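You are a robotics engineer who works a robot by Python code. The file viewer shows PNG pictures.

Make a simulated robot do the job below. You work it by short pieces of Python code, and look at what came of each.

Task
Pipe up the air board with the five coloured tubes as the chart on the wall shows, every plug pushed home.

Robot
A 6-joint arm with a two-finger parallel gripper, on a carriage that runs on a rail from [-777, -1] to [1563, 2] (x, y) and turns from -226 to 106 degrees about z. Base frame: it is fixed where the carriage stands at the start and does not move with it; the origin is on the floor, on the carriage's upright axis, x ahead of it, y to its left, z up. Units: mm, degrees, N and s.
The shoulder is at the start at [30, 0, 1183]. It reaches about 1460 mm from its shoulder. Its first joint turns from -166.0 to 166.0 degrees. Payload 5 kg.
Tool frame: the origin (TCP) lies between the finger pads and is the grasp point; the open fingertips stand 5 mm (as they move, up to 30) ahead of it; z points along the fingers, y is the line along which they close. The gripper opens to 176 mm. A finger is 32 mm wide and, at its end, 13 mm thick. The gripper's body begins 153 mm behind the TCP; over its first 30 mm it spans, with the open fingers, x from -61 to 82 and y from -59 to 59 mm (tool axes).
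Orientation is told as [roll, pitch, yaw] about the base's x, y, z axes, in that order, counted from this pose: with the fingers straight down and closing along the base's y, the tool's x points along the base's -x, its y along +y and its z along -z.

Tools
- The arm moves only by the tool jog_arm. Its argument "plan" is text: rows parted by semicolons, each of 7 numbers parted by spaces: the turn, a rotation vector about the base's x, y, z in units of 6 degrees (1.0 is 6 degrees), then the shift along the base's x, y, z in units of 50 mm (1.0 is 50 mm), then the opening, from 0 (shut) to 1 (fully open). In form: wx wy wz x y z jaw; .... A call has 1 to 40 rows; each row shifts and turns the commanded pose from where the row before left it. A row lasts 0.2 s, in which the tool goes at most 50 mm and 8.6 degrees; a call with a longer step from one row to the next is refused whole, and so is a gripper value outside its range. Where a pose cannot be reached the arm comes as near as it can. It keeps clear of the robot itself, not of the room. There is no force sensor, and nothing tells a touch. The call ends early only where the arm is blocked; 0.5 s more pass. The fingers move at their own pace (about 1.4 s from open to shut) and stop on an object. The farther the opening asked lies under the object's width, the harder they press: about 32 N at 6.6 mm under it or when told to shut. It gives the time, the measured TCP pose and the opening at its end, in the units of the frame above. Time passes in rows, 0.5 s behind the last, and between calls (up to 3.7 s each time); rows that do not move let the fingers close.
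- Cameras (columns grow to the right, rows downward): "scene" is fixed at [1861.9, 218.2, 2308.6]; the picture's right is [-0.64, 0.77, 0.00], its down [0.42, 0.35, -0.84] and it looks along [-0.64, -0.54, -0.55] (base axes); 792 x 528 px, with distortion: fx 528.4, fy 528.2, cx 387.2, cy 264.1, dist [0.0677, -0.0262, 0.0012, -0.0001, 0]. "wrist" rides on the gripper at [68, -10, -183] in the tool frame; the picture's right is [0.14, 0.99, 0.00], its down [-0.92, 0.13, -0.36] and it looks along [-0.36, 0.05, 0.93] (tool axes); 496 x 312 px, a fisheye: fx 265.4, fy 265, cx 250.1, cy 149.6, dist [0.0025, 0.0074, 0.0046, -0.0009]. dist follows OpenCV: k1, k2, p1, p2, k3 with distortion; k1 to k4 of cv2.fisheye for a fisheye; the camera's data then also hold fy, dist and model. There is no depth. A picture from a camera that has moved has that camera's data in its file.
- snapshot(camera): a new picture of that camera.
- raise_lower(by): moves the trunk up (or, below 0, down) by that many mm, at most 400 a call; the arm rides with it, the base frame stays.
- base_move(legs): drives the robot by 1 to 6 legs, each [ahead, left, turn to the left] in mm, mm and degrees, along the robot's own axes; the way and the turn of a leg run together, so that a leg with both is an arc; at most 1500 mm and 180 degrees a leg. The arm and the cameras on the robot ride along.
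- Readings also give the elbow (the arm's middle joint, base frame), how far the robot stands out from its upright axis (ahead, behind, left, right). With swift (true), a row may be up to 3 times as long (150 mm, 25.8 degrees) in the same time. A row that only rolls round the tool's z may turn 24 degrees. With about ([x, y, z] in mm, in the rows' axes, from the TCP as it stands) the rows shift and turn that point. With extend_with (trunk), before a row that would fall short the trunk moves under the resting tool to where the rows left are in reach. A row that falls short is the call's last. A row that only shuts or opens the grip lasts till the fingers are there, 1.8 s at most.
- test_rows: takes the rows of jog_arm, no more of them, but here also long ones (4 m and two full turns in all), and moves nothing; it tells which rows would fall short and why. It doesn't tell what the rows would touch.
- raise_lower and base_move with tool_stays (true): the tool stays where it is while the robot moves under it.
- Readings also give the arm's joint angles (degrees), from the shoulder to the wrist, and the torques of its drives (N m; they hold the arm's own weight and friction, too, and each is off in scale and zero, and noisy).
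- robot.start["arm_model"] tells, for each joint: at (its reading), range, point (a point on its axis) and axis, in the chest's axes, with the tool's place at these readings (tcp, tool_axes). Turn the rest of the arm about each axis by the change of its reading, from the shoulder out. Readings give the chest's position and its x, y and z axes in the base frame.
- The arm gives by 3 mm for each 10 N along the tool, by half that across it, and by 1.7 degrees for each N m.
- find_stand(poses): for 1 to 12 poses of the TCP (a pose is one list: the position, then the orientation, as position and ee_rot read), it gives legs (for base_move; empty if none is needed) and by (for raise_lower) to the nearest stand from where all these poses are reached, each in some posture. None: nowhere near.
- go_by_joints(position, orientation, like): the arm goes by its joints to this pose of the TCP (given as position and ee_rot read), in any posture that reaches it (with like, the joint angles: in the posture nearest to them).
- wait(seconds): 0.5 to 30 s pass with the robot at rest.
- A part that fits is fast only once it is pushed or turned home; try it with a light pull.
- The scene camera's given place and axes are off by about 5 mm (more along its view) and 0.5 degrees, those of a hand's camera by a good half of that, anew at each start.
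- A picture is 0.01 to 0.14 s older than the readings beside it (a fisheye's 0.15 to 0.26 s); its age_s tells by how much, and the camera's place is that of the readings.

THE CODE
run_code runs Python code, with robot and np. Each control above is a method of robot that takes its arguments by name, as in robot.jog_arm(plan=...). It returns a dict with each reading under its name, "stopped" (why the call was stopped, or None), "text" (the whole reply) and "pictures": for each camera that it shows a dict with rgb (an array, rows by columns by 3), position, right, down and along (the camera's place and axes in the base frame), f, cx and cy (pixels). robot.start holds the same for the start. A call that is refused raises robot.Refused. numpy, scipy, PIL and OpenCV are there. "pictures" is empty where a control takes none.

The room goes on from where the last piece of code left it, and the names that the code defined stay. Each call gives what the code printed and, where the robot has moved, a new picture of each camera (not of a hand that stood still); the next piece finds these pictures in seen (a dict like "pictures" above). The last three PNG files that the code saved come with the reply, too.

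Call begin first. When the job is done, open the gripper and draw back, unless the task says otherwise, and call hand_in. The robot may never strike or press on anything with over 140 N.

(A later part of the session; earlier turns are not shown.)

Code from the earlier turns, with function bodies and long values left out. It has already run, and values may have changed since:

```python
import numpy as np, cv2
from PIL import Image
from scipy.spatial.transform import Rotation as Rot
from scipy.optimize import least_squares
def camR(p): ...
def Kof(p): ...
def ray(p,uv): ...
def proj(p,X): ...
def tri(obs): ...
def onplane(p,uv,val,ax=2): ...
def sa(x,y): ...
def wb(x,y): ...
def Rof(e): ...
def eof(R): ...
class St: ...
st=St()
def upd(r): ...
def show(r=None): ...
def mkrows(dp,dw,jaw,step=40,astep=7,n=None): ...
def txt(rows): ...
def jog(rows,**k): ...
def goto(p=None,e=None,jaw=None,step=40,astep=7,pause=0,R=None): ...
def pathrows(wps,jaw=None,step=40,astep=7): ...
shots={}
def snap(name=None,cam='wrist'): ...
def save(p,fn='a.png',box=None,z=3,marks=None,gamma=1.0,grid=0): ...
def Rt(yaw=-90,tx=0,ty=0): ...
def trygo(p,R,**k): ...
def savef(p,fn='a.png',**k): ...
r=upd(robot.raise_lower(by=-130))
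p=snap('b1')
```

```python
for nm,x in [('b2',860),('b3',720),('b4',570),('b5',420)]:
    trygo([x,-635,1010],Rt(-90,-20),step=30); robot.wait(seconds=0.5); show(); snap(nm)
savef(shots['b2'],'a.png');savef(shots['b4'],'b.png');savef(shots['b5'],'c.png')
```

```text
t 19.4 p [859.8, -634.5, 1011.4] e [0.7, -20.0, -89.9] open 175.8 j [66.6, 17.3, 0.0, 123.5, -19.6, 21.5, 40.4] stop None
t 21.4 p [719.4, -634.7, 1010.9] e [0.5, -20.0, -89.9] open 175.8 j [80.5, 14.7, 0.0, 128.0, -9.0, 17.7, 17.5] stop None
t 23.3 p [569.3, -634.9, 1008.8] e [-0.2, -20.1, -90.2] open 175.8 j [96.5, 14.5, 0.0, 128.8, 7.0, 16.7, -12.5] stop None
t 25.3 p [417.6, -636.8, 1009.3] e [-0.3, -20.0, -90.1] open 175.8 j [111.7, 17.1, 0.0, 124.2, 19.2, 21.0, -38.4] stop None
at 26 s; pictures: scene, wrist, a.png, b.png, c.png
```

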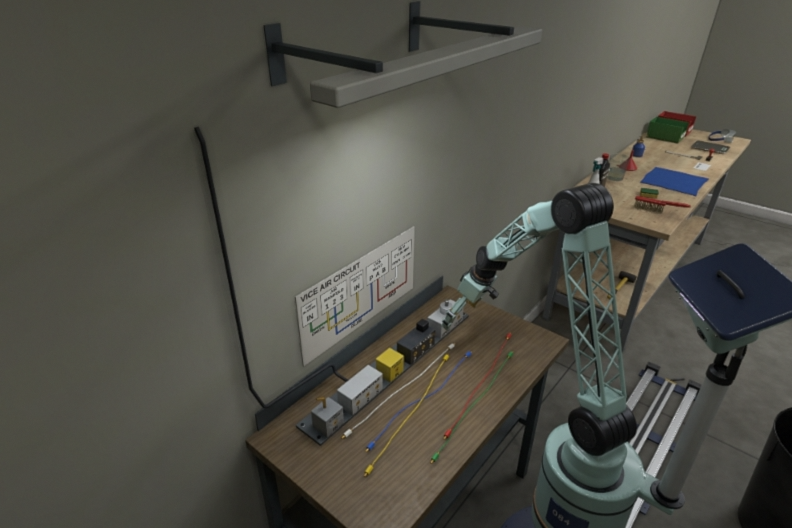

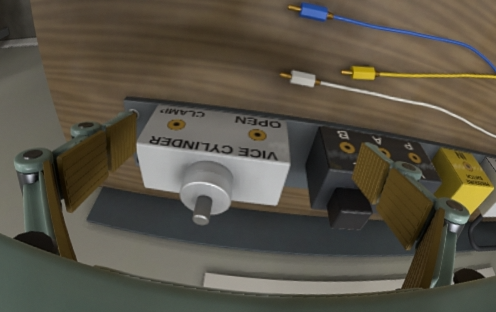

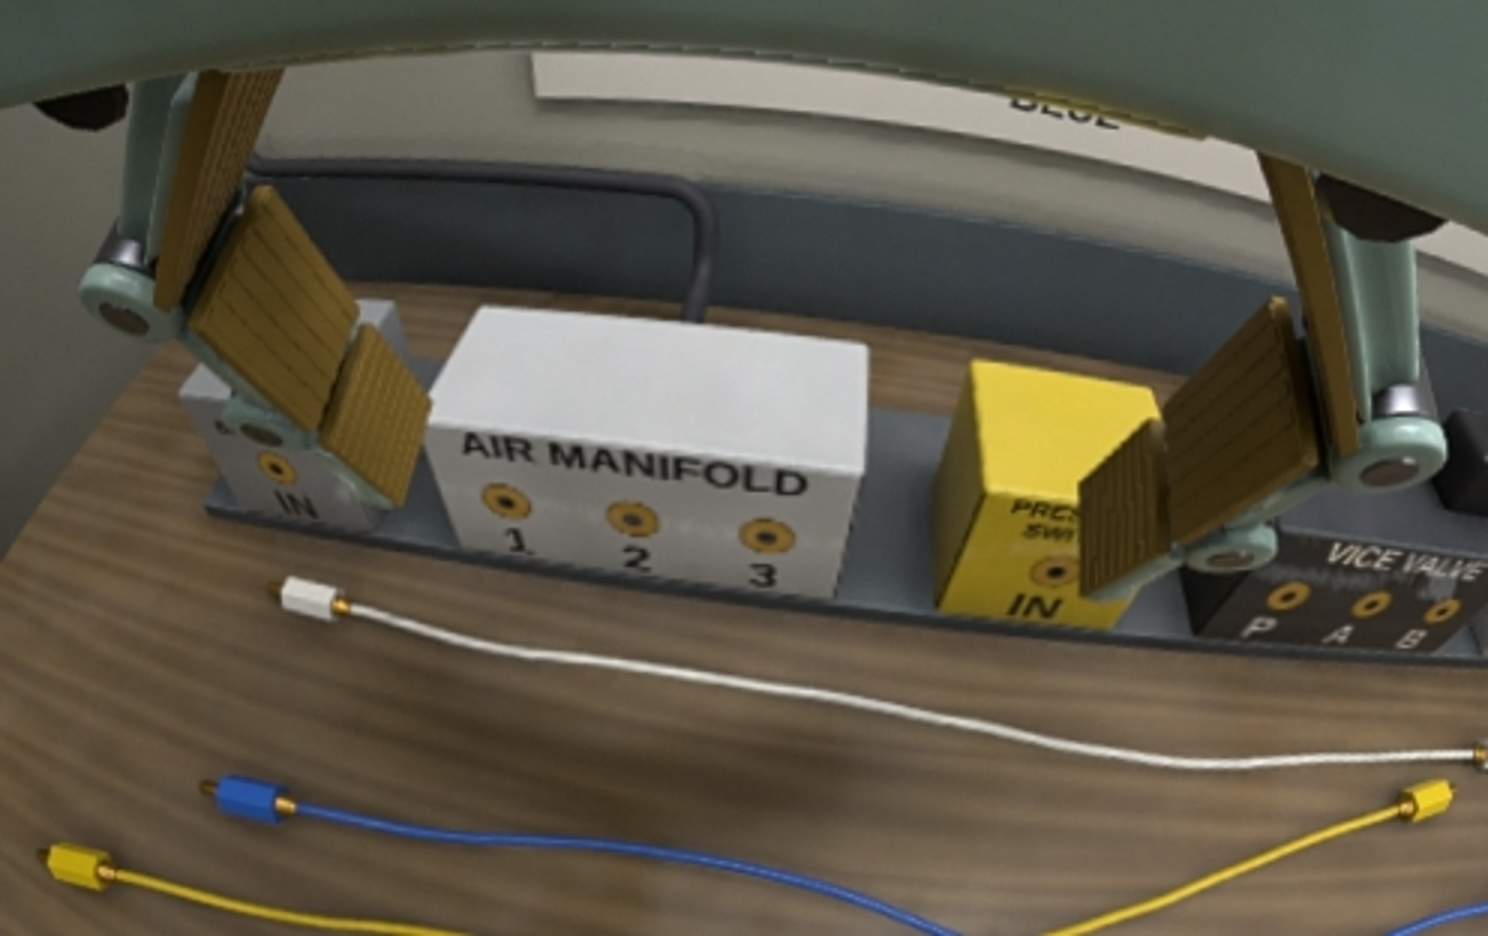

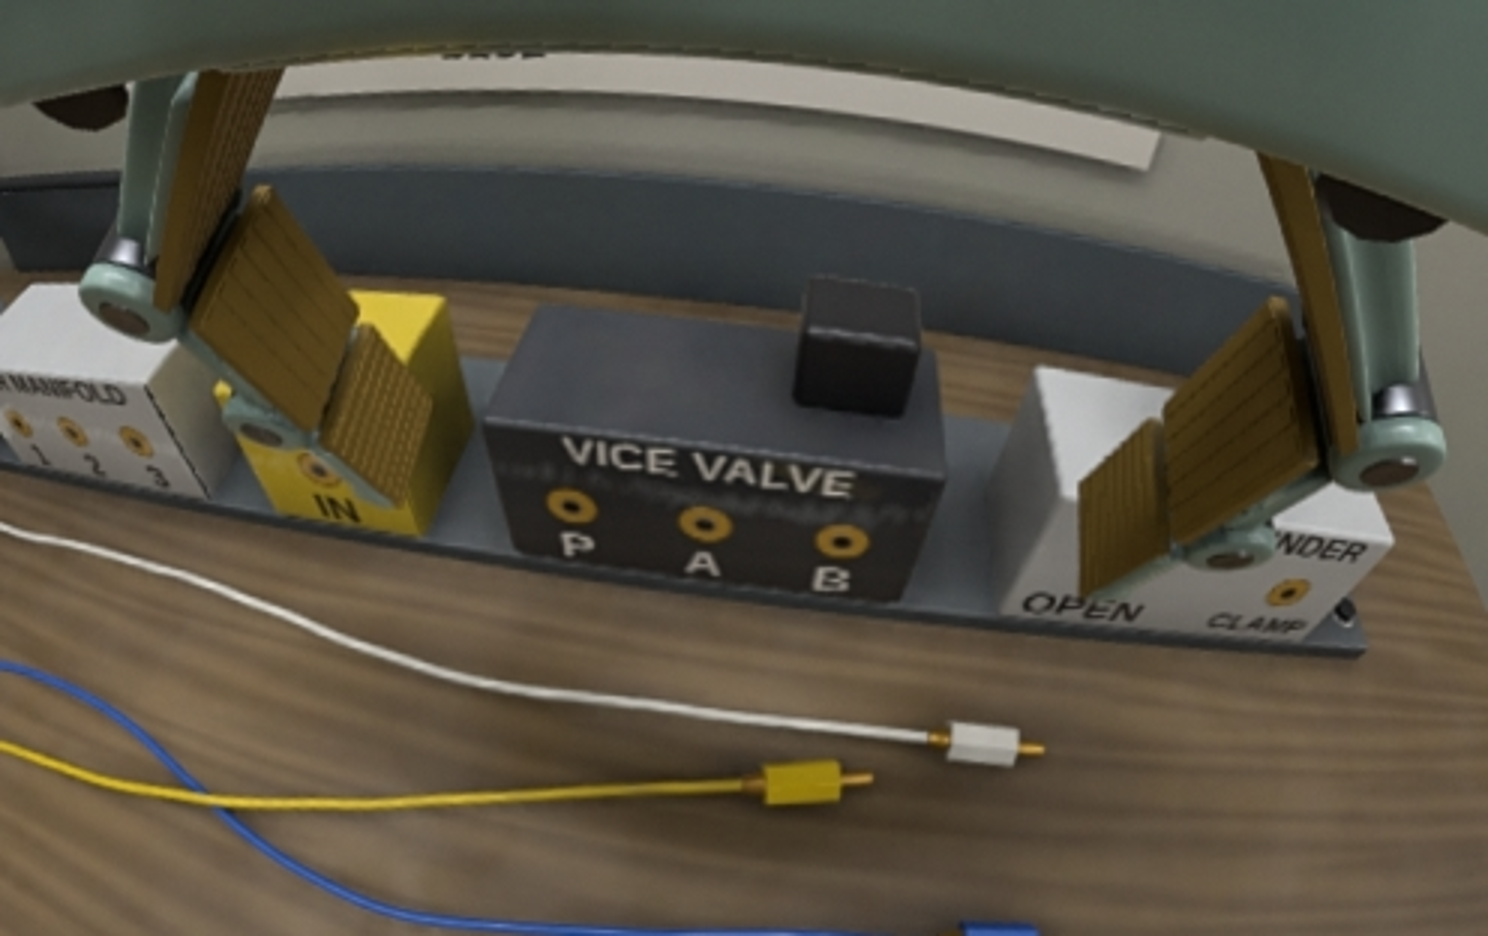

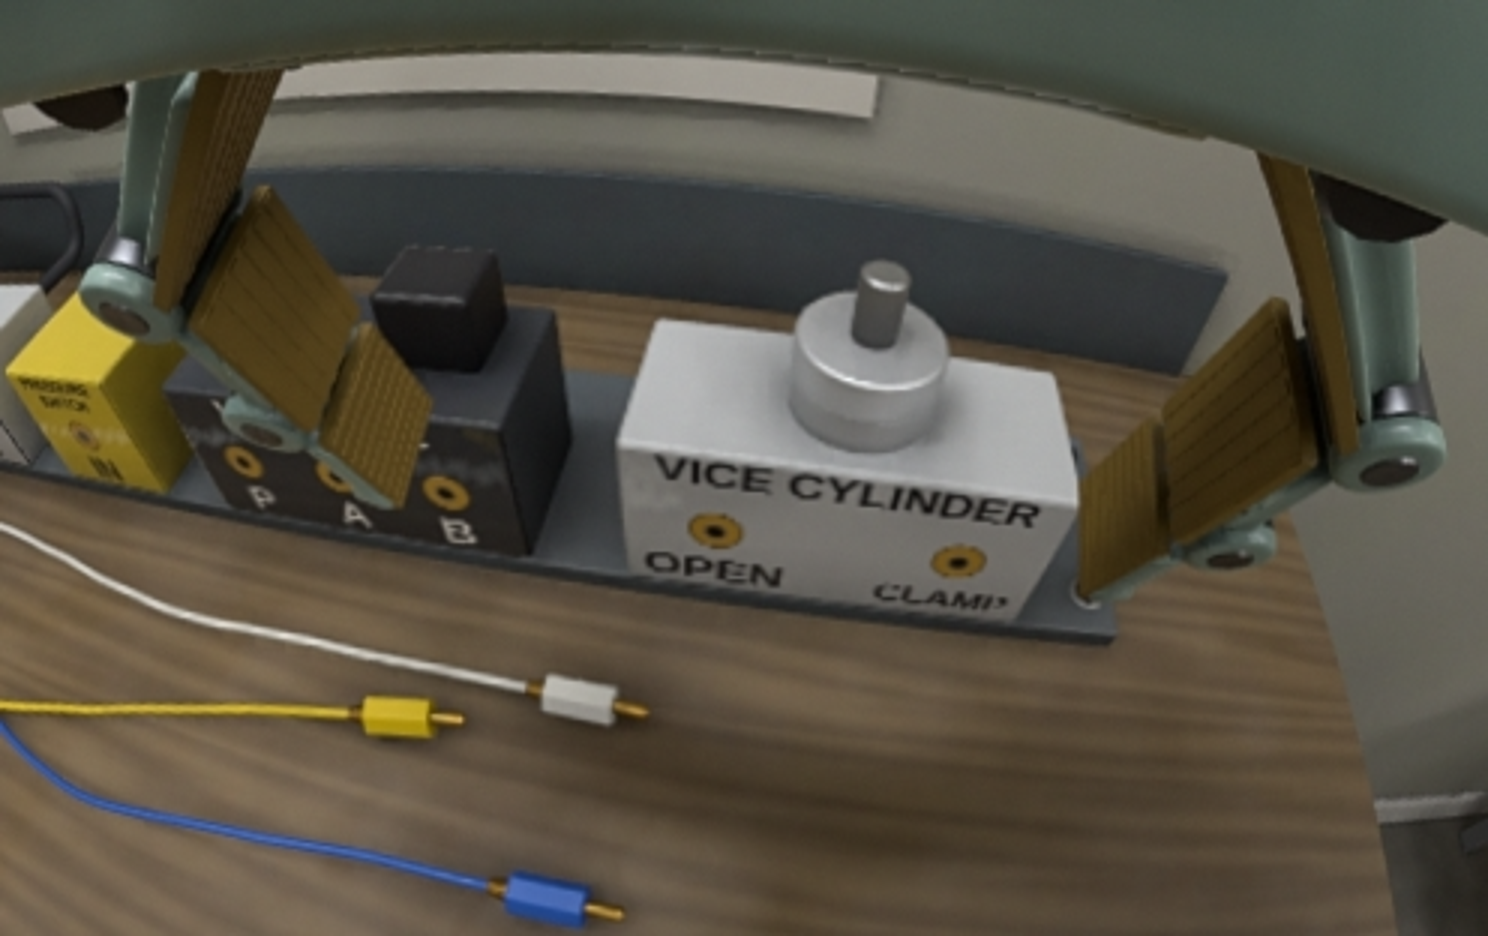

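```python
def fl(x,y,z=3): return np.array([(496*z-1-x+.5)/z-.5,(312*z-1-y+.5)/z-.5])
obs0={'b1':{'CB':(573,456),'M1':(854,493),'M2':(979,511),'PS':(1301,555),'P':(1449,578)},
'b2':{'CB':(277,468),'M1':(506,501),'M2':(633,519),'M3':(767,537),'PS':(1055,572),'P':(1289,596),'A':(1371,605),'B':(1442,611)},
'b4':{'M1':(19,424),'M2':(73,432),'M3':(136,441),'PS':(319,468),'P':(572,506),'A':(706,524),'B':(842,542),'CL':(1288,593)},
'b5':{'PS':(86,436),'P':(243,462),'B':(446,493),'OP':(716,530),'CL':(958,562)}}
SK={}
for k in ['CB','M1','M2','M3','PS','P','A','B','OP','CL']:
    o=[(shots[n],fl(*d[k])) for n,d in obs0.items() if k in d]
    if len(o)>1:
        X,res=tri(o);SK[k]=X;print(k,X,res)
SK['OP']=onplane(shots['b5'],fl(716,530),SK['CL'][1],1);print(SK['OP'])
# nominal hand-eye from pictures
np.set_printoptions(precision=3)
for n,p in shots.items():
    print(n,p['tR'].T@(p['position']-p['tp']),Rot.from_matrix(p['tR'].T@camR(p)).as_rotvec(degrees=True))
np.set_printoptions(precision=1)
```

```text
CB [1073.4 -696.9  916.2] [-0.  -0.6  0.   0.7]
M1 [ 957.1 -691.6  922.2] [-1.  -0.8  1.8  0.1 -1.5  0.9]
M2 [ 905.3 -690.9  922.9] [-1.5 -0.5  2.1  0.  -1.6  0.5]
M3 [ 851.6 -686.5  928.4] [ 0.  -0.3 -0.1  0.3]
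PS [ 742.9 -688.6  926.5] [-2.5  0.1  2.2  0.2 -0.3  0.  -0.6 -0.5]
P [ 632.1 -687.6  927.5] [-3.3  0.8  2.5 -0.4  0.4  0.4 -1.1 -0.7]
A [ 580.7 -685.6  930.2] [ 0.  -0.4 -0.   0.3]
B [ 531.2 -685.5  931. ] [ 0.1 -0.4 -0.2  0.7  0.1 -0.4]
CL [ 336.4 -686.   930.9] [-0.   0.4  0.  -0.3]
[ 426.2 -686.   932. ]
o1 [  66.465   -7.596 -182.927] [-17.387 -15.243  81.121]
chart [  67.741   -9.729 -183.013] [-17.331 -15.263  81.067]
b1 [  68.117  -10.229 -182.109] [-17.556 -15.17   81.009]
b2 [  67.716   -9.458 -181.955] [-17.35  -15.353  80.965]
b3 [  67.547   -5.592 -182.033] [-16.54  -15.802  81.109]
b4 [  68.566   -9.276 -181.488] [-17.162 -15.536  80.962]
b5 [  66.82    -8.886 -184.435] [-17.159 -15.306  81.003]
at 26 s; pictures: none, as the robot has not moved
```

```python
r=robot.snapshot(camera='wrist'); print(r.keys(), r['text'])
np.set_printoptions(precision=2)
def rel(r,p): 
    R=Rof(r['ee_rot']);return R.T@(p['position']-np.array(r['position'])),Rot.from_matrix(R.T@camR(p)).as_rotvec(degrees=True)
for i in range(3):
    r=upd(robot.wait(seconds=0.5));show(r); p=robot.snapshot(camera='wrist')['pictures']['wrist'];print(p['position'],rel(r,p))
for i in range(4):
    r=jog([[0]*6+[1.0]]);show(r);p=r['pictures']['wrist'];print(p['position'],rel(r,p))
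```

```text
dict_keys(['stopped', 'text', 'taken', 'pictures']) taken
t 26.3 p [417.3, -636.8, 1009.6] e [-0.8, -19.8, -90.0] open 175.8 j [111.6, 17.1, 0.0, 124.2, 18.5, 20.9, -37.7] stop None
[ 410.  -510.9 1159.8] (array([  67.58,   -9.87, -183.85]), array([-17.67, -15.16,  81.15]))
t 26.8 p [417.3, -636.8, 1009.6] e [-0.8, -19.8, -90.0] open 175.8 j [111.6, 17.1, 0.0, 124.2, 18.5, 20.9, -37.7] stop None
[ 410.  -510.9 1159.8] (array([  67.58,   -9.87, -183.85]), array([-17.67, -15.16,  81.15]))
t 27.4 p [417.3, -636.8, 1009.6] e [-0.8, -19.8, -90.0] open 175.8 j [111.6, 17.1, 0.0, 124.2, 18.5, 20.9, -37.7] stop None
[ 410.  -510.9 1159.8] (array([  67.58,   -9.87, -183.85]), array([-17.67, -15.16,  81.15]))
t 27.6 p [417.3, -636.8, 1009.6] e [-0.8, -19.8, -90.0] open 175.8 j [111.6, 17.1, 0.0, 124.2, 18.5, 20.9, -37.7] stop None
Traceback (most recent call last):
  File "code13", line 9, in <module>
    r=jog([[0]*6+[1.0]]);show(r);p=r['pictures']['wrist'];print(p['position'],rel(r,p))
                                   ~~~~~~~~~~~~~^^^^^^^^^
KeyError: 'wrist'
at 28 s; pictures: scene, wrist
```

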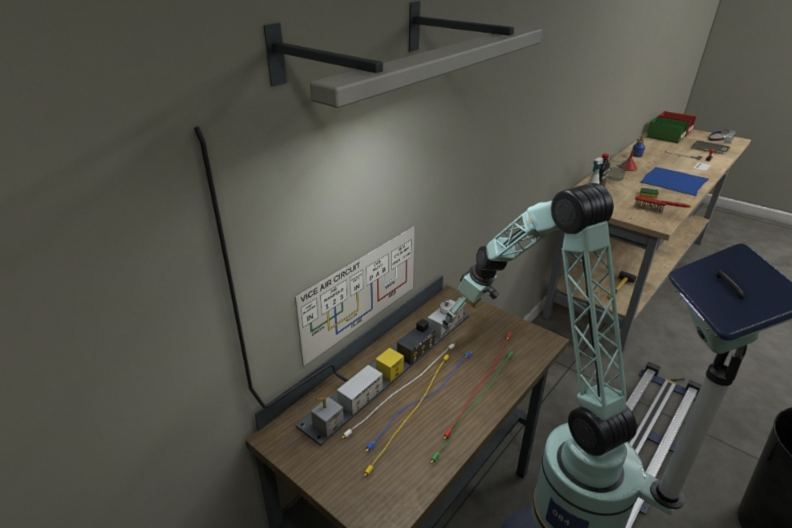

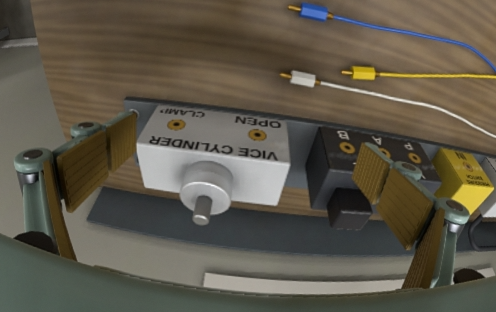

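```python
def snap(name=None,cam='wrist',w=1.0):
    if w: upd(robot.wait(seconds=w))
    p=robot.snapshot(camera=cam)['pictures'][cam]
    p['tp']=st.p.copy();p['tR']=st.R.copy();p['open']=st.open;p['j']=st.last['joint angles']
    if name: shots[name]=p
    return p
snap('b5')
views=[([380,-600,990],-90,0,0),([520,-600,990],-90,0,0),([560,-600,1060],-140,0,0),([480,-580,1060],-180,-15,0),([620,-620,1080],-50,-15,0),([660,-600,980],-90,0,0),
       ([760,-600,1060],0,-15,0),([800,-600,980],-90,0,0),([860,-620,1060],-135,-20,0),([920,-600,980],-90,0,0),([980,-600,1060],-45,-10,0),([1050,-600,980],-90,0,0),([1000,-640,1000],-90,-30,0),([880,-640,1000],-90,-32,0),([760,-600,1100],-90,-10,15),([600,-600,1100],-90,-10,-15)]
for i,(q,yw,tx,ty) in enumerate(views):
    r=trygo(q,Rt(yw,tx,ty),step=35)
    if r is None: continue
    snap('c%d'%i);show()
```

```text
t 30.7 p [382.4, -599.0, 990.5] e [0.2, -0.2, -90.0] open 175.8 j [112.5, 22.7, 0.0, 114.0, 0.4, 43.2, -22.7] stop None
t 32.9 p [517.9, -599.3, 991.4] e [0.2, 0.0, -90.0] open 175.8 j [100.6, 20.3, 0.0, 118.4, 0.2, 41.5, -10.6] stop None
t 35.9 p [562.0, -598.9, 1059.8] e [-0.1, 0.0, -139.8] open 175.8 j [96.4, 15.7, 0.0, 115.3, -0.1, 49.0, 43.5] stop None
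t 39.4 p [482.2, -581.0, 1058.0] e [15.1, -0.1, -179.9] open 175.8 j [106.6, 9.9, 0.0, 125.9, 8.5, 30.0, 66.6] stop None
t 44.7 p [620.7, -621.4, 1081.8] e [-10.0, -11.2, -49.3] open 175.8 j [90.8, 10.0, 0.0, 122.3, -0.3, 32.7, -40.1] stop None
t 47.5 p [658.8, -600.5, 979.3] e [0.0, 0.2, -90.1] open 175.8 j [87.2, 20.4, 0.0, 120.1, 0.2, 39.7, 2.8] stop None
t 51.8 p [760.0, -600.5, 1063.0] e [-14.9, -0.2, 0.3] open 175.8 j [75.8, 10.8, 0.0, 124.0, -6.6, 30.9, -70.6] stop None
t 56.0 p [799.8, -598.8, 978.8] e [0.2, 0.1, -90.3] open 175.8 j [74.3, 22.0, 0.0, 117.5, 0.4, 40.6, 15.8] stop None
t 58.9 p [860.5, -619.4, 1059.9] e [14.4, -14.0, -136.7] open 175.8 j [65.4, 13.4, 0.0, 121.8, -18.0, 27.5, 84.3] stop None
t 61.7 p [920.9, -601.9, 980.6] e [-0.1, -0.1, -90.1] open 175.8 j [64.1, 24.9, 0.0, 111.8, -0.2, 43.4, 26.2] stop None
t 64.5 p [977.5, -597.8, 1057.7] e [-7.0, -7.0, -44.5] open 175.8 j [57.3, 19.0, 0.0, 110.9, -7.9, 42.0, -6.8] stop None
t 67.3 p [1052.6, -599.3, 981.6] e [0.0, -0.1, -89.8] open 175.8 j [54.9, 29.2, 0.0, 103.2, -0.1, 47.5, 35.1] stop None
t 69.9 p [1000.3, -641.1, 1001.1] e [0.0, -29.9, -90.1] open 175.8 j [52.0, 22.1, 0.0, 121.1, -56.2, 21.8, 88.5] stop None
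t 72.2 p [880.2, -637.9, 998.7] e [0.2, -31.8, -90.1] open 175.8 j [61.7, 17.9, 0.0, 130.5, -78.6, 14.6, 103.0] stop None
t 75.0 p [763.5, -600.9, 1100.0] e [-14.9, -10.3, -89.9] open 175.8 j [68.1, 13.2, 0.0, 115.6, -23.3, 49.7, 38.2] stop None
t 77.5 p [597.1, -603.0, 1099.9] e [14.7, -9.8, -90.1] open 175.8 j [102.1, 11.1, 0.0, 118.6, 23.0, 46.3, -28.5] stop None
at 78 s; pictures: scene, wrist
```

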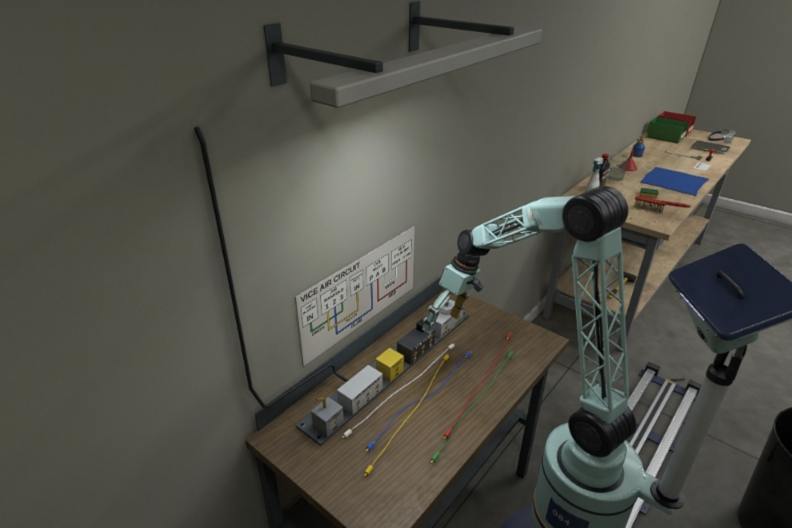

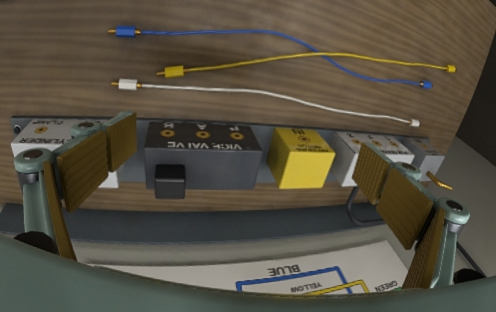

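```python
mask=np.ones((312,496),np.uint8)
for poly in [[(138,108),(138,160),(110,175),(110,180),(72,218),(80,262),(0,262),(0,140),(30,145),(68,120),(110,112)],
             [(362,138),(400,155),(425,163),(445,195),(472,198),(496,260),(496,312),(395,312),(402,250),(372,208),(348,182)],
             [(0,228),(80,255),(200,285),(330,290),(420,280),(496,265),(496,312),(0,312)]]:
    cv2.fillPoly(mask,[np.array(poly,np.int32)],0)
def rect(p,c,half=16,res=0.25,ex=(-1,0,0),ey=(0,0,-1)):
    g=np.arange(-half,half+1e-6,res);U,V=np.meshgrid(g,g)
    X=np.array(c)+U[...,None]*np.array(ex)+V[...,None]*np.array(ey)
    uv=proj(p,X.reshape(-1,3)).astype(np.float32).reshape(len(g),len(g),2)
    return cv2.remap(p['rgb'],uv[...,0],uv[...,1],cv2.INTER_CUBIC)
def vis(p,c,r=13):
    a=np.linspace(0,2*np.pi,16);uv=proj(p,np.array(c)+np.c_[r*np.cos(a),0*a,r*np.sin(a)])
    if (uv[:,0]<1).any() or (uv[:,0]>494).any() or (uv[:,1]<1).any() or (uv[:,1]>310).any(): return False
    d=p['position']-c
    if d[1]/np.linalg.norm(d)<0.3 or np.linalg.norm(d)>430: return False
    return mask[uv[:,1].round().astype(int),uv[:,0].round().astype(int)].all()
for k in SK: SK[k][1]=-686;SK[k][2]=930
SK['CB'][0]=1068;SK['M1'][0]=955
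names=['b2','b3','b4','b5']+['c%d'%i for i in range(16)]
tiles=[];lab=[]
for n in names:
    for k in SK:
        if vis(shots[n],SK[k]):
            t=rect(shots[n],SK[k]).copy();cv2.putText(t,n+k,(2,10),0,.4,(255,0,0),1);tiles.append(t);lab.append((n,k))
def montage(tiles,nc=11,fn='a.png'):
    tiles=list(tiles)
    while len(tiles)%nc: tiles.append(0*tiles[0])
    Image.fromarray(np.vstack([np.hstack(tiles[i:i+nc]) for i in range(0,len(tiles),nc)])).save(fn)
montage(tiles);print(len(tiles))
```

```text
83
at 78 s; pictures: a.png
```

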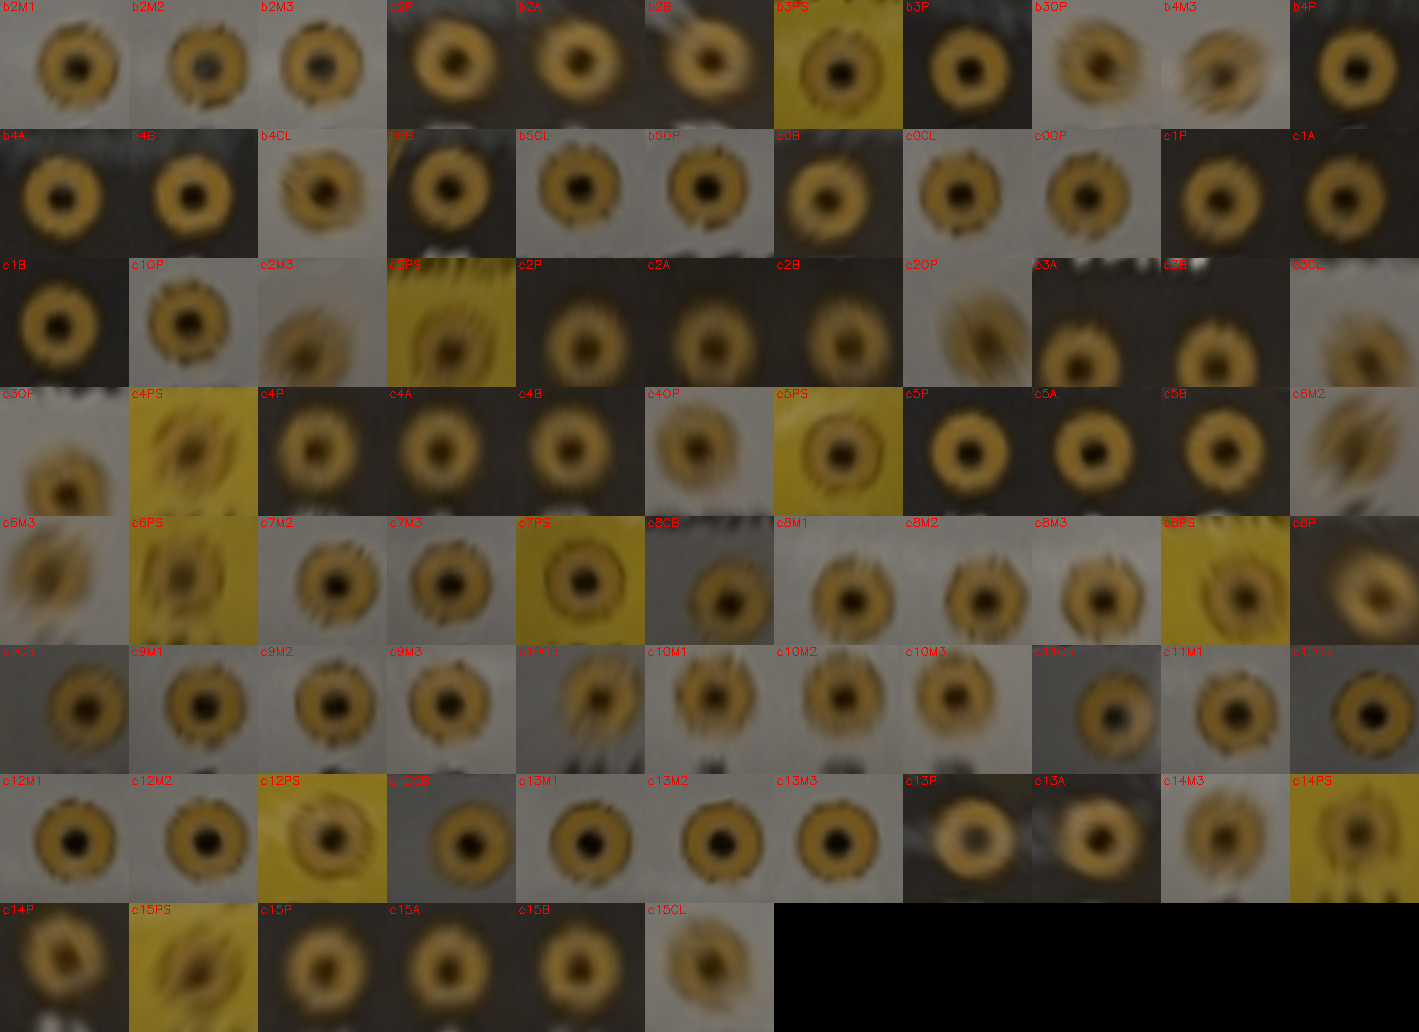

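```python
from scipy import ndimage as ndi
from scipy.optimize import minimize
def sockdet(p,c,half=24,res=0.25,rad=11.5,srch=11):
    t=rect(p,c,half,res).astype(float);n=t.shape[0];m=(n-1)/2
    g=t[...,0]
    dog=ndi.gaussian_filter(g,2/res)-ndi.gaussian_filter(g,4/res)
    yy,xx=np.mgrid[:n,:n]
    yel=ndi.gaussian_filter(t[...,0]-t[...,2],5/res)
    sc=dog.copy(); sc[(np.hypot(xx-m,yy-m)>srch/res)|(yel<0.55*yel.max())]=1e9
    y0,x0=np.unravel_index(sc.argmin(),sc.shape)
    gg=np.arange(-rad,rad+.01,0.5);U,V=np.meshgrid(gg,gg);k=(np.hypot(U,V)<rad)&(V>0);U=U[k]/res;V=V[k]/res
    def f(z):
        return np.concatenate([ndi.map_coordinates(t[...,ch],[z[1]+V,z[0]+U],order=1)-ndi.map_coordinates(t[...,ch],[z[1]-V,z[0]-U],order=1) for ch in range(3)])
    r=least_squares(f,[x0+.01,y0+.01],diff_step=None,x_scale=1,loss='soft_l1',f_scale=5)
    X=np.array(c)+np.array([-(r.x[0]-m)*res,0,-(r.x[1]-m)*res])
    return proj(p,X),X
OBS=[];tiles=[]
for n,k in lab:
    uv,X=sockdet(shots[n],SK[k]);OBS.append((n,k,uv))
    t=rect(shots[n],X).copy();cv2.drawMarker(t,(64,64),(0,255,255),cv2.MARKER_CROSS,9,1);tiles.append(cv2.resize(t,(80,80)))
montage(tiles,14)
HE=np.zeros(6)
def corr(p,he=None,dv=np.zeros(6)):
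    he=HE if he is None else he
    q=dict(p);C=camR(p)
    q['position']=p['position']+C@he[:3]+dv[:3]
    C2=Rot.from_rotvec(dv[3:],degrees=True).as_matrix()@C@Rot.from_rotvec(he[3:],degrees=True).as_matrix()
    q['right'],q['down'],q['along']=C2.T
    return q
keys=list(SK)
def ba(OBS,names,sp=0.3,sr=0.05,perview=True):
    def f(x):
        he=x[:6];P=x[6:36].reshape(10,3);dv=x[36:].reshape(-1,6) if perview else np.zeros((len(names),6))
        cams={n:corr(shots[n],he,dv[i]) for i,n in enumerate(names)}
        r=[(proj(cams[n],P[keys.index(k)])-uv)/0.15 for n,k,uv in OBS]
        r+=[he[:3]/3,he[3:]/0.3]
        if perview: r+=[(dv/[sp,sp,sp,sr,sr,sr]).ravel()]
        return np.concatenate(r)
    x0=np.r_[np.zeros(6),np.array([SK[k] for k in keys]).ravel(),np.zeros(6*len(names) if perview else 0)]
    r=least_squares(f,x0,loss='soft_l1',f_scale=2);return r
r=ba(OBS,names,perview=False);print(r.x[:6]);print(r.x[6:36].reshape(10,3));res=r.fun[:2*len(OBS)].reshape(-1,2)*.15;print(res.std(0))
for n in names: print(n,[tuple(np.round(res[i],1).tolist()) for i,o in enumerate(OBS) if o[0]==n])
```

```text
[ 1.71 -0.76  0.65  0.22  0.14  0.16]
[[1065.48 -685.36  926.39]
 [ 954.27 -684.97  927.11]
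 [ 904.   -685.03  927.09]
 [ 853.84 -684.76  927.41]
 [ 743.76 -684.11  927.79]
 [ 633.68 -683.94  928.28]
 [ 583.8  -683.7   928.69]
 [ 534.03 -683.19  929.68]
 [ 339.91 -683.41  929.36]
 [ 429.76 -683.22  929.37]]
[0.32 0.48]
b2 [(0.2, -0.1), (-0.0, -0.1), (-0.1, -0.2), (0.0, -0.4), (-0.1, -0.4), (-0.4, -0.2)]
b3 [(-0.5, 0.6), (-0.6, 0.4), (-0.2, 0.3)]
b4 [(0.0, 0.2), (0.3, 0.1), (0.4, 0.1), (0.3, 0.1), (-0.0, 0.1)]
b5 [(0.7, -1.2), (1.0, -0.8), (1.0, -1.1)]
c0 [(-0.2, 0.1), (-0.2, 0.0), (-0.1, -0.1)]
c1 [(-0.7, 0.1), (-0.7, 0.1), (-0.4, 0.1), (-0.1, -0.0)]
c2 [(0.1, 0.1), (0.1, -0.3), (0.2, -0.5), (0.4, -0.7), (0.4, -0.8), (0.8, -0.8)]
c3 [(-0.1, 1.5), (-0.2, 1.6), (0.1, 1.4), (-0.0, 1.3)]
c4 [(-0.4, 0.3), (-0.4, 0.2), (-0.4, 0.3), (-0.4, 0.2), (-0.4, 0.3)]
c5 [(0.0, -0.2), (0.1, -0.2), (0.3, -0.1), (0.1, -0.0)]
c6 [(0.1, -0.0), (0.1, -0.0), (0.1, 0.2)]
c7 [(0.0, 0.2), (-0.0, 0.2), (-0.1, -0.2)]
c8 [(0.4, -0.1), (0.3, 0.1), (0.3, 0.2), (0.3, 0.2), (0.1, -0.1), (0.1, -0.1)]
c9 [(-0.1, -0.5), (-0.1, -0.6), (0.2, -0.5), (0.3, -0.6)]
c10 [(0.2, 0.2), (0.2, 0.1), (0.1, 0.1), (0.1, -0.1)]
c11 [(-0.1, 0.8), (0.0, 0.8)]
c12 [(-0.1, -0.1), (-0.2, 0.0), (-0.1, 0.0), (-0.0, 0.0)]
c13 [(-0.1, -0.1), (-0.3, -0.0), (-0.3, -0.0), (-0.2, 0.0), (-0.2, 0.1), (-0.4, 0.1)]
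c14 [(0.1, -0.1), (0.3, -0.3), (0.4, -0.6)]
c15 [(-0.4, 0.2), (-0.2, 0.0), (-0.1, -0.0), (-0.0, 0.0), (0.2, 0.0)]
at 78 s; pictures: a.png
```

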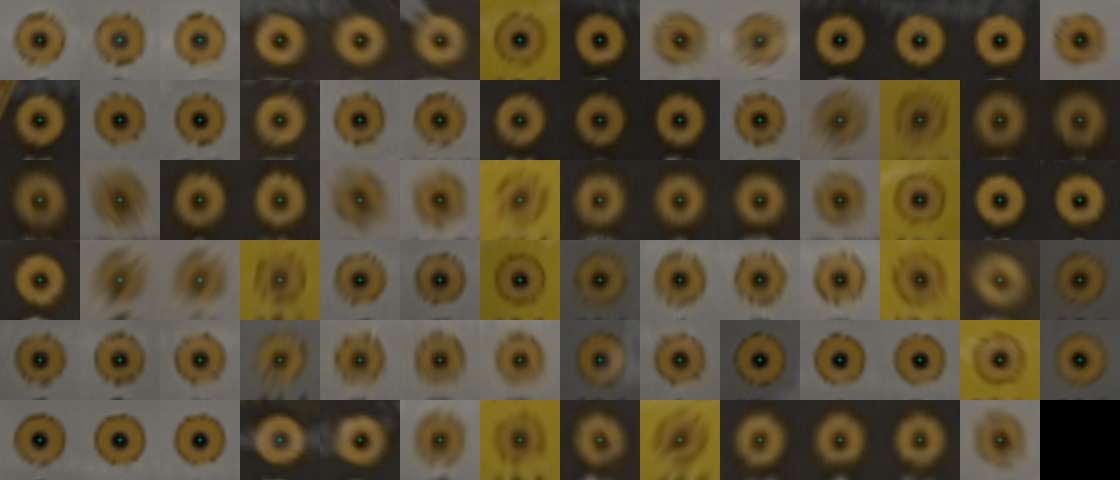

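```python
r=ba(OBS,names,sp=0.5,sr=0.1);print(r.x[:6]);print(r.x[6:36].reshape(10,3));res=r.fun[:2*len(OBS)].reshape(-1,2)*.15;print(res.std(0))
cov=np.linalg.inv(r.jac.T@r.jac);print('sd',np.sqrt(np.diag(cov))[:12])
dv=r.x[36:].reshape(-1,6)
for i,n in enumerate(names):
    p=shots[n];print(n,dv[i],p['tR'].T@(p['position']-p['tp']),Rot.from_matrix(p['tR'].T@camR(p)).as_rotvec(degrees=True))
```

```text
[ 1.85 -0.26  0.3   0.22  0.16  0.15]
[[1065.6  -685.35  926.82]
 [ 954.45 -684.82  927.78]
 [ 904.23 -684.57  928.09]
 [ 854.19 -684.29  928.51]
 [ 744.16 -684.08  928.71]
 [ 634.11 -684.16  929.11]
 [ 584.08 -684.06  929.32]
 [ 534.24 -683.92  929.65]
 [ 339.57 -684.15  929.18]
 [ 429.58 -683.78  929.77]]
[0.04 0.04]
sd [0.46 0.56 0.8  0.09 0.07 0.06 0.57 0.71 1.07 0.41 0.57 0.93]
b2 [ 0.04  0.22  0.06  0.03 -0.01 -0.01] [  67.72   -9.46 -181.95] [-17.35 -15.35  80.96]
b3 [-0.21 -0.24  0.31 -0.08 -0.01 -0.04] [  67.55   -5.59 -182.03] [-16.54 -15.8   81.11]
b4 [ 0.29  0.16  0.4  -0.02 -0.03  0.  ] [  68.57   -9.28 -181.49] [-17.16 -15.54  80.96]
b5 [ 0.28  0.17 -0.68  0.11 -0.    0.06] [  67.58   -9.87 -183.85] [-17.67 -15.16  81.15]
c0 [-0.33 -0.01  0.08 -0.01  0.03 -0.07] [  67.76   -8.46 -183.17] [-17.48 -15.19  80.96]
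c1 [-0.25 -0.18 -0.09 -0.02  0.03 -0.06] [  66.9    -8.66 -182.13] [-17.37 -15.16  81.02]
c2 [ 0.57 -0.13 -0.68  0.03 -0.09  0.04] [  66.84   -9.69 -183.28] [-17.4  -15.22  81.05]
c3 [-0.51 -0.08  0.25 -0.05  0.17 -0.  ] [  68.8    -9.99 -182.84] [-17.32 -15.1   81.  ]
c4 [-0.06 -0.18  0.55 -0.1   0.02  0.  ] [  69.44   -9.54 -181.01] [-17.57 -15.23  81.04]
c5 [ 0.12  0.07 -0.02  0.01 -0.    0.06] [  68.22   -9.62 -182.96] [-17.56 -15.24  81.1 ]
c6 [ 0.18 -0.15 -0.02 -0.03 -0.01  0.05] [  67.28   -8.77 -180.97] [-17.53 -15.11  81.28]
c7 [ 0.01  0.36  0.35  0.02 -0.03 -0.02] [  65.96   -9.61 -181.02] [-17.45 -15.2   81.14]
c8 [ 0.09  0.09  0.19 -0.01 -0.05  0.04] [  67.42   -9.05 -181.84] [-17.58 -15.22  81.03]
c9 [ 0.02  0.21 -0.55  0.09 -0.   -0.02] [  67.37   -9.04 -183.  ] [-17.37 -15.18  81.  ]
c10 [-0.02  0.17  0.17  0.02 -0.02 -0.05] [  67.53   -9.68 -183.28] [-17.54 -15.22  81.  ]
c11 [-0.08 -0.31  0.02 -0.05  0.01 -0.  ] [  67.32  -10.16 -182.72] [-17.54 -15.12  80.97]
c12 [-0.21 -0.01 -0.07  0.01  0.04  0.02] [  68.8    -9.56 -182.83] [-17.38 -15.11  81.02]
c13 [ 0.03 -0.1  -0.05 -0.01  0.08  0.  ] [  68.14  -10.13 -181.59] [-17.49 -15.16  81.04]
c14 [ 0.04  0.12 -0.16  0.05 -0.05 -0.05] [  67.14   -9.92 -181.84] [-17.44 -15.12  81.  ]
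c15 [ 0.02 -0.19 -0.24 -0.01 -0.02 -0.03] [  68.61  -10.17 -182.99] [-17.37 -15.07  81.1 ]
at 78 s; pictures: none, as the robot has not moved
```

```python
good=[n for n in names if n not in('b2','b3','b4')]
he_p=np.mean([shots[n]['tR'].T@(shots[n]['position']-shots[n]['tp']) for n in good],0)
he_R=Rot.from_matrix([shots[n]['tR'].T@camR(shots[n]) for n in good]).mean().as_matrix()
print(he_p)
def fused(p):
    # mean of the camera's own pose and that from the TCP reading
    q=dict(p); C=Rot.from_matrix([camR(p),p['tR']@he_R]).mean().as_matrix()
    q['position']=0.6*p['position']+0.4*(p['tp']+p['tR']@he_p); q['right'],q['down'],q['along']=C.T
    return q
def ba2(usef):
    cams0={n:(fused(shots[n]) if usef and n in good else shots[n]) for n in names}
    def P_(x): 
        xs=x[6:16];return np.c_[xs,x[16]+x[17]*(xs-700)/1000,x[18]+x[19]*(xs-700)/1000]
    def f(x):
        he=x[:6];P=P_(x);dv=x[20:].reshape(-1,6)
        cams={n:corr(cams0[n],he,dv[i]) for i,n in enumerate(names)}
        r=[(proj(cams[n],P[keys.index(k)])-uv)/0.06 for n,k,uv in OBS]
        r+=[he[:3]/3,he[3:]/0.3,(dv/[.5,.5,.5,.08,.08,.08]).ravel()]
        return np.concatenate(r)
    x0=np.r_[np.zeros(6),[SK[k][0] for k in keys],-684,0,929,0,np.zeros(6*len(names))]
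    r=least_squares(f,x0,loss='soft_l1',f_scale=2)
    print(r.cost,r.x[:6],r.x[6:20],(r.fun[:2*len(OBS)]*.06).std(),r.x[20:].reshape(-1,6).std(0))
    print('sd',np.sqrt(np.diag(np.linalg.inv(r.jac.T@r.jac)))[:20])
    return r,P_(r.x),{n:corr(cams0[n],r.x[:6],r.x[20:].reshape(-1,6)[i]) for i,n in enumerate(names)}
ra=ba2(False);rb=ba2(True)
```

```text
[  67.71   -9.53 -182.43]
69.23341562496614 [ 1.66 -0.07  0.28  0.26  0.18  0.15] [1065.17  954.45  904.27  854.21  744.08  634.01  583.97  534.07  339.79  429.41 -684.2    -1.48  928.83   -3.14] 0.04395130848343812 [0.33 0.29 0.53 0.04 0.06 0.05]
sd [0.37 0.43 0.73 0.06 0.06 0.05 0.48 0.35 0.34 0.33 0.33 0.33 0.33 0.34 0.51 0.38 0.35 1.17 0.76 1.43]
59.29003453708215 [ 1.52  0.13 -0.26  0.24  0.21  0.14] [1065.16  954.55  904.4   854.35  744.18  634.09  584.02  534.07  339.55  429.3  -684.2    -0.63  929.38   -2.12] 0.043376549852798506 [0.25 0.28 0.4  0.04 0.04 0.04]
sd [0.36 0.42 0.72 0.06 0.05 0.05 0.47 0.35 0.33 0.32 0.32 0.32 0.32 0.32 0.49 0.37 0.34 1.16 0.75 1.41]
at 78 s; pictures: none, as the robot has not moved
```

```python
r,P,cams=rb;HE=r.x[:6].copy()
for i,k in enumerate(keys): SK[k]=P[i].copy()
def cam(p): return corr(fused(p))
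def warp(p,c,hx,hy,res,ex=(1,0,0),ey=(0,-1,0),interp=cv2.INTER_CUBIC):
    U,V=np.meshgrid(np.arange(-hx,hx+1e-6,res),np.arange(-hy,hy+1e-6,res))
    X=np.array(c,float)+U[...,None]*np.array(ex)+V[...,None]*np.array(ey)
    uv=proj(p,X.reshape(-1,3)).astype(np.float32).reshape(*U.shape,2)
    return cv2.remap(p['rgb'],uv[...,0],uv[...,1],interp),cv2.remap(mask,uv[...,0],uv[...,1],cv2.INTER_NEAREST)
for c in [(400,-610),(520,-578),(620,-658),(760,-610),(900,-605),(1000,-595)]:
    hx,hy=(30,25) if c[0]<450 else (30,12)
    use=[n for n in names if warp(cams[n],(*c,870),hx+5,hy+5,2)[1].all() and np.linalg.norm(cams[n]['position']-[*c,870])<430]
    zs=np.arange(860,880,.5);sc=[]
    for z in zs:
        T=[]
        for n in use:
            g=warp(cams[n],(*c,z),hx,hy,1)[0].astype(float).mean(2);g=np.log(g+1);g=ndi.gaussian_filter(g,1)-ndi.gaussian_filter(g,5);T.append((g/g.std()).ravel())
        sc.append(np.corrcoef(T).mean())
    print(c,len(use),zs[np.argmax(sc)],max(sc))
tiles=[]
for n in ['b3','b4','b5','c0','c1','c2','c3','c4','c5','c15']:
    t=warp(cams[n],(475,-627,878),35,20,.2)[0].copy();cv2.putText(t,n,(2,12),0,.5,(255,0,0),1);cv2.drawMarker(t,(175,100),(0,255,255),cv2.MARKER_CROSS,9,1);tiles.append(t)
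montage(tiles,4)
```

```text
(400, -610) 5 879.5 0.9006008269130541
(520, -578) 10 879.0 0.8665284506225936
(620, -658) 10 879.0 0.9632645496094422
(760, -610) 10 879.5 0.9103536493021587
(900, -605) 11 879.5 0.8893723348291
(1000, -595) 7 879.5 0.7660217997682476
at 78 s; pictures: a.png
```

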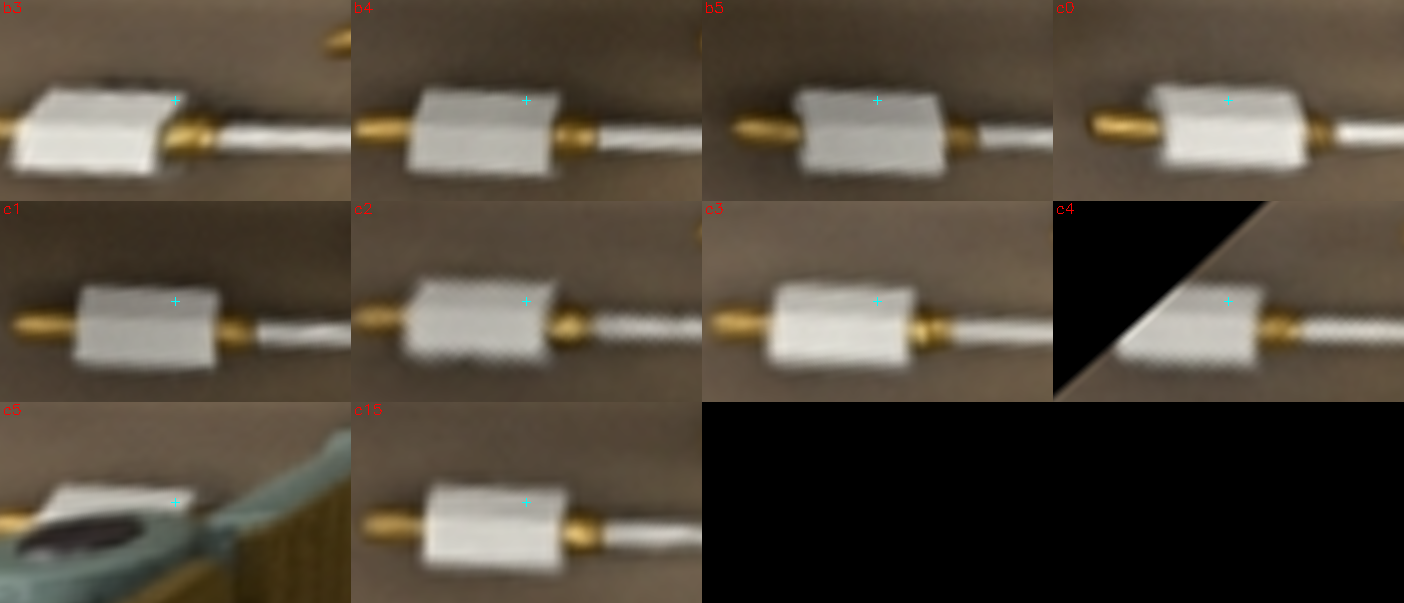

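```python
for c in [(400,-610),(520,-578),(620,-658),(760,-610),(900,-605),(1000,-595)]:
    hx,hy=(30,25) if c[0]<450 else (30,12)
    use=[n for n in names if warp(cams[n],(*c,880),hx+5,hy+5,2)[1].all() and np.linalg.norm(cams[n]['position']-[*c,870])<430]
    zs=np.arange(875,886,.25);sc=[]
    for z in zs:
        T=[]
        for n in use:
            g=warp(cams[n],(*c,z),hx,hy,1)[0].astype(float).mean(2);g=np.log(g+1);g=ndi.gaussian_filter(g,1)-ndi.gaussian_filter(g,5);T.append((g/g.std()).ravel())
        sc.append(np.corrcoef(T).mean())
    print(c,len(use),zs[np.argmax(sc)],max(sc))
tiles=[]
for c,ns in [((470,-630,886.5),['b4','b5','c0','c1','c2','c3','c15','b3']),((540,-606,886.5),['b4','b5','c1','c2'])]:
  for n in ns:
    t=warp(cams[n],c,35,20,.2)[0].copy();cv2.putText(t,n,(2,12),0,.5,(255,0,0),1)
    for i in range(0,351,25): cv2.line(t,(i,195),(i,200),(0,255,255),1)
    cv2.drawMarker(t,(175,100),(0,255,255),cv2.MARKER_CROSS,9,1);tiles.append(t)
montage(tiles,4)
```

```text
(400, -610) 5 880.25 0.9011074519138083
(520, -578) 10 879.0 0.8665284506225936
(620, -658) 10 879.25 0.9635821506851482
(760, -610) 10 879.75 0.9106705737472567
(900, -605) 10 880.0 0.8867891755431243
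(1000, -595) 8 878.0 0.7447245261894664
at 78 s; pictures: a.png
```

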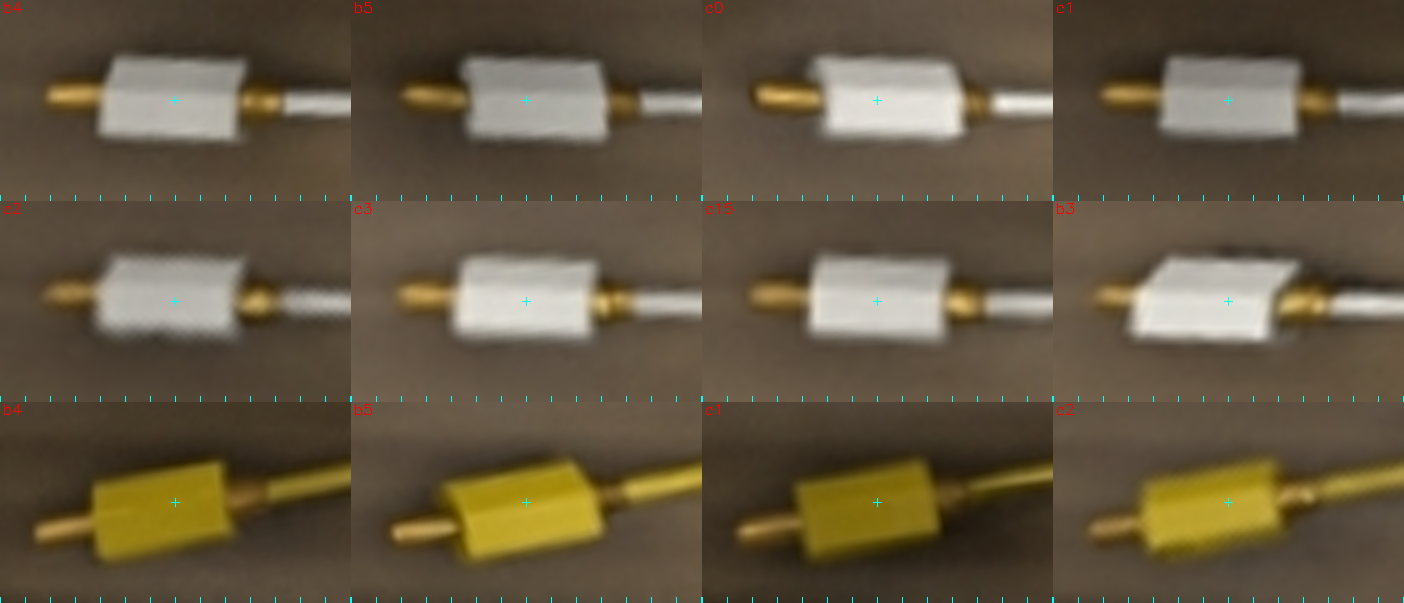

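```python
trygo([700,-480,1000],Rt(-90));
def grip(mm,extra=2):
    j=mm/176.;return jog([[0]*6+[j]]*(1+extra))
snap('f176')
for o in [60,36,14]:
    grip(o);snap('f%d'%o);snap('fs%d'%o,'scene',0);show()
save(shots['f60'],'a.png',box=(130,40,370,312),z=4,grid=20,gamma=.7)
save(shots['f36'],'b.png',box=(130,40,370,312),z=4,grid=20,gamma=.7)
save(shots['f14'],'c.png',box=(130,40,370,312),z=4,grid=20,gamma=.7)
```

```text
t 82.7 p [700.0, -477.2, 998.4] e [0.2, -0.1, -89.8] open 60.1 j [81.7, 10.8, 0.0, 132.7, 0.3, 36.4, 7.9] stop None
t 85.3 p [700.0, -477.2, 998.4] e [0.2, -0.1, -89.8] open 35.9 j [81.7, 10.8, 0.0, 132.7, 0.3, 36.4, 7.9] stop None
t 87.5 p [700.0, -477.2, 998.4] e [0.2, -0.1, -89.8] open 13.9 j [81.7, 10.8, 0.0, 132.7, 0.3, 36.4, 7.9] stop None
at 88 s; pictures: scene, wrist, a.png, b.png, c.png
```

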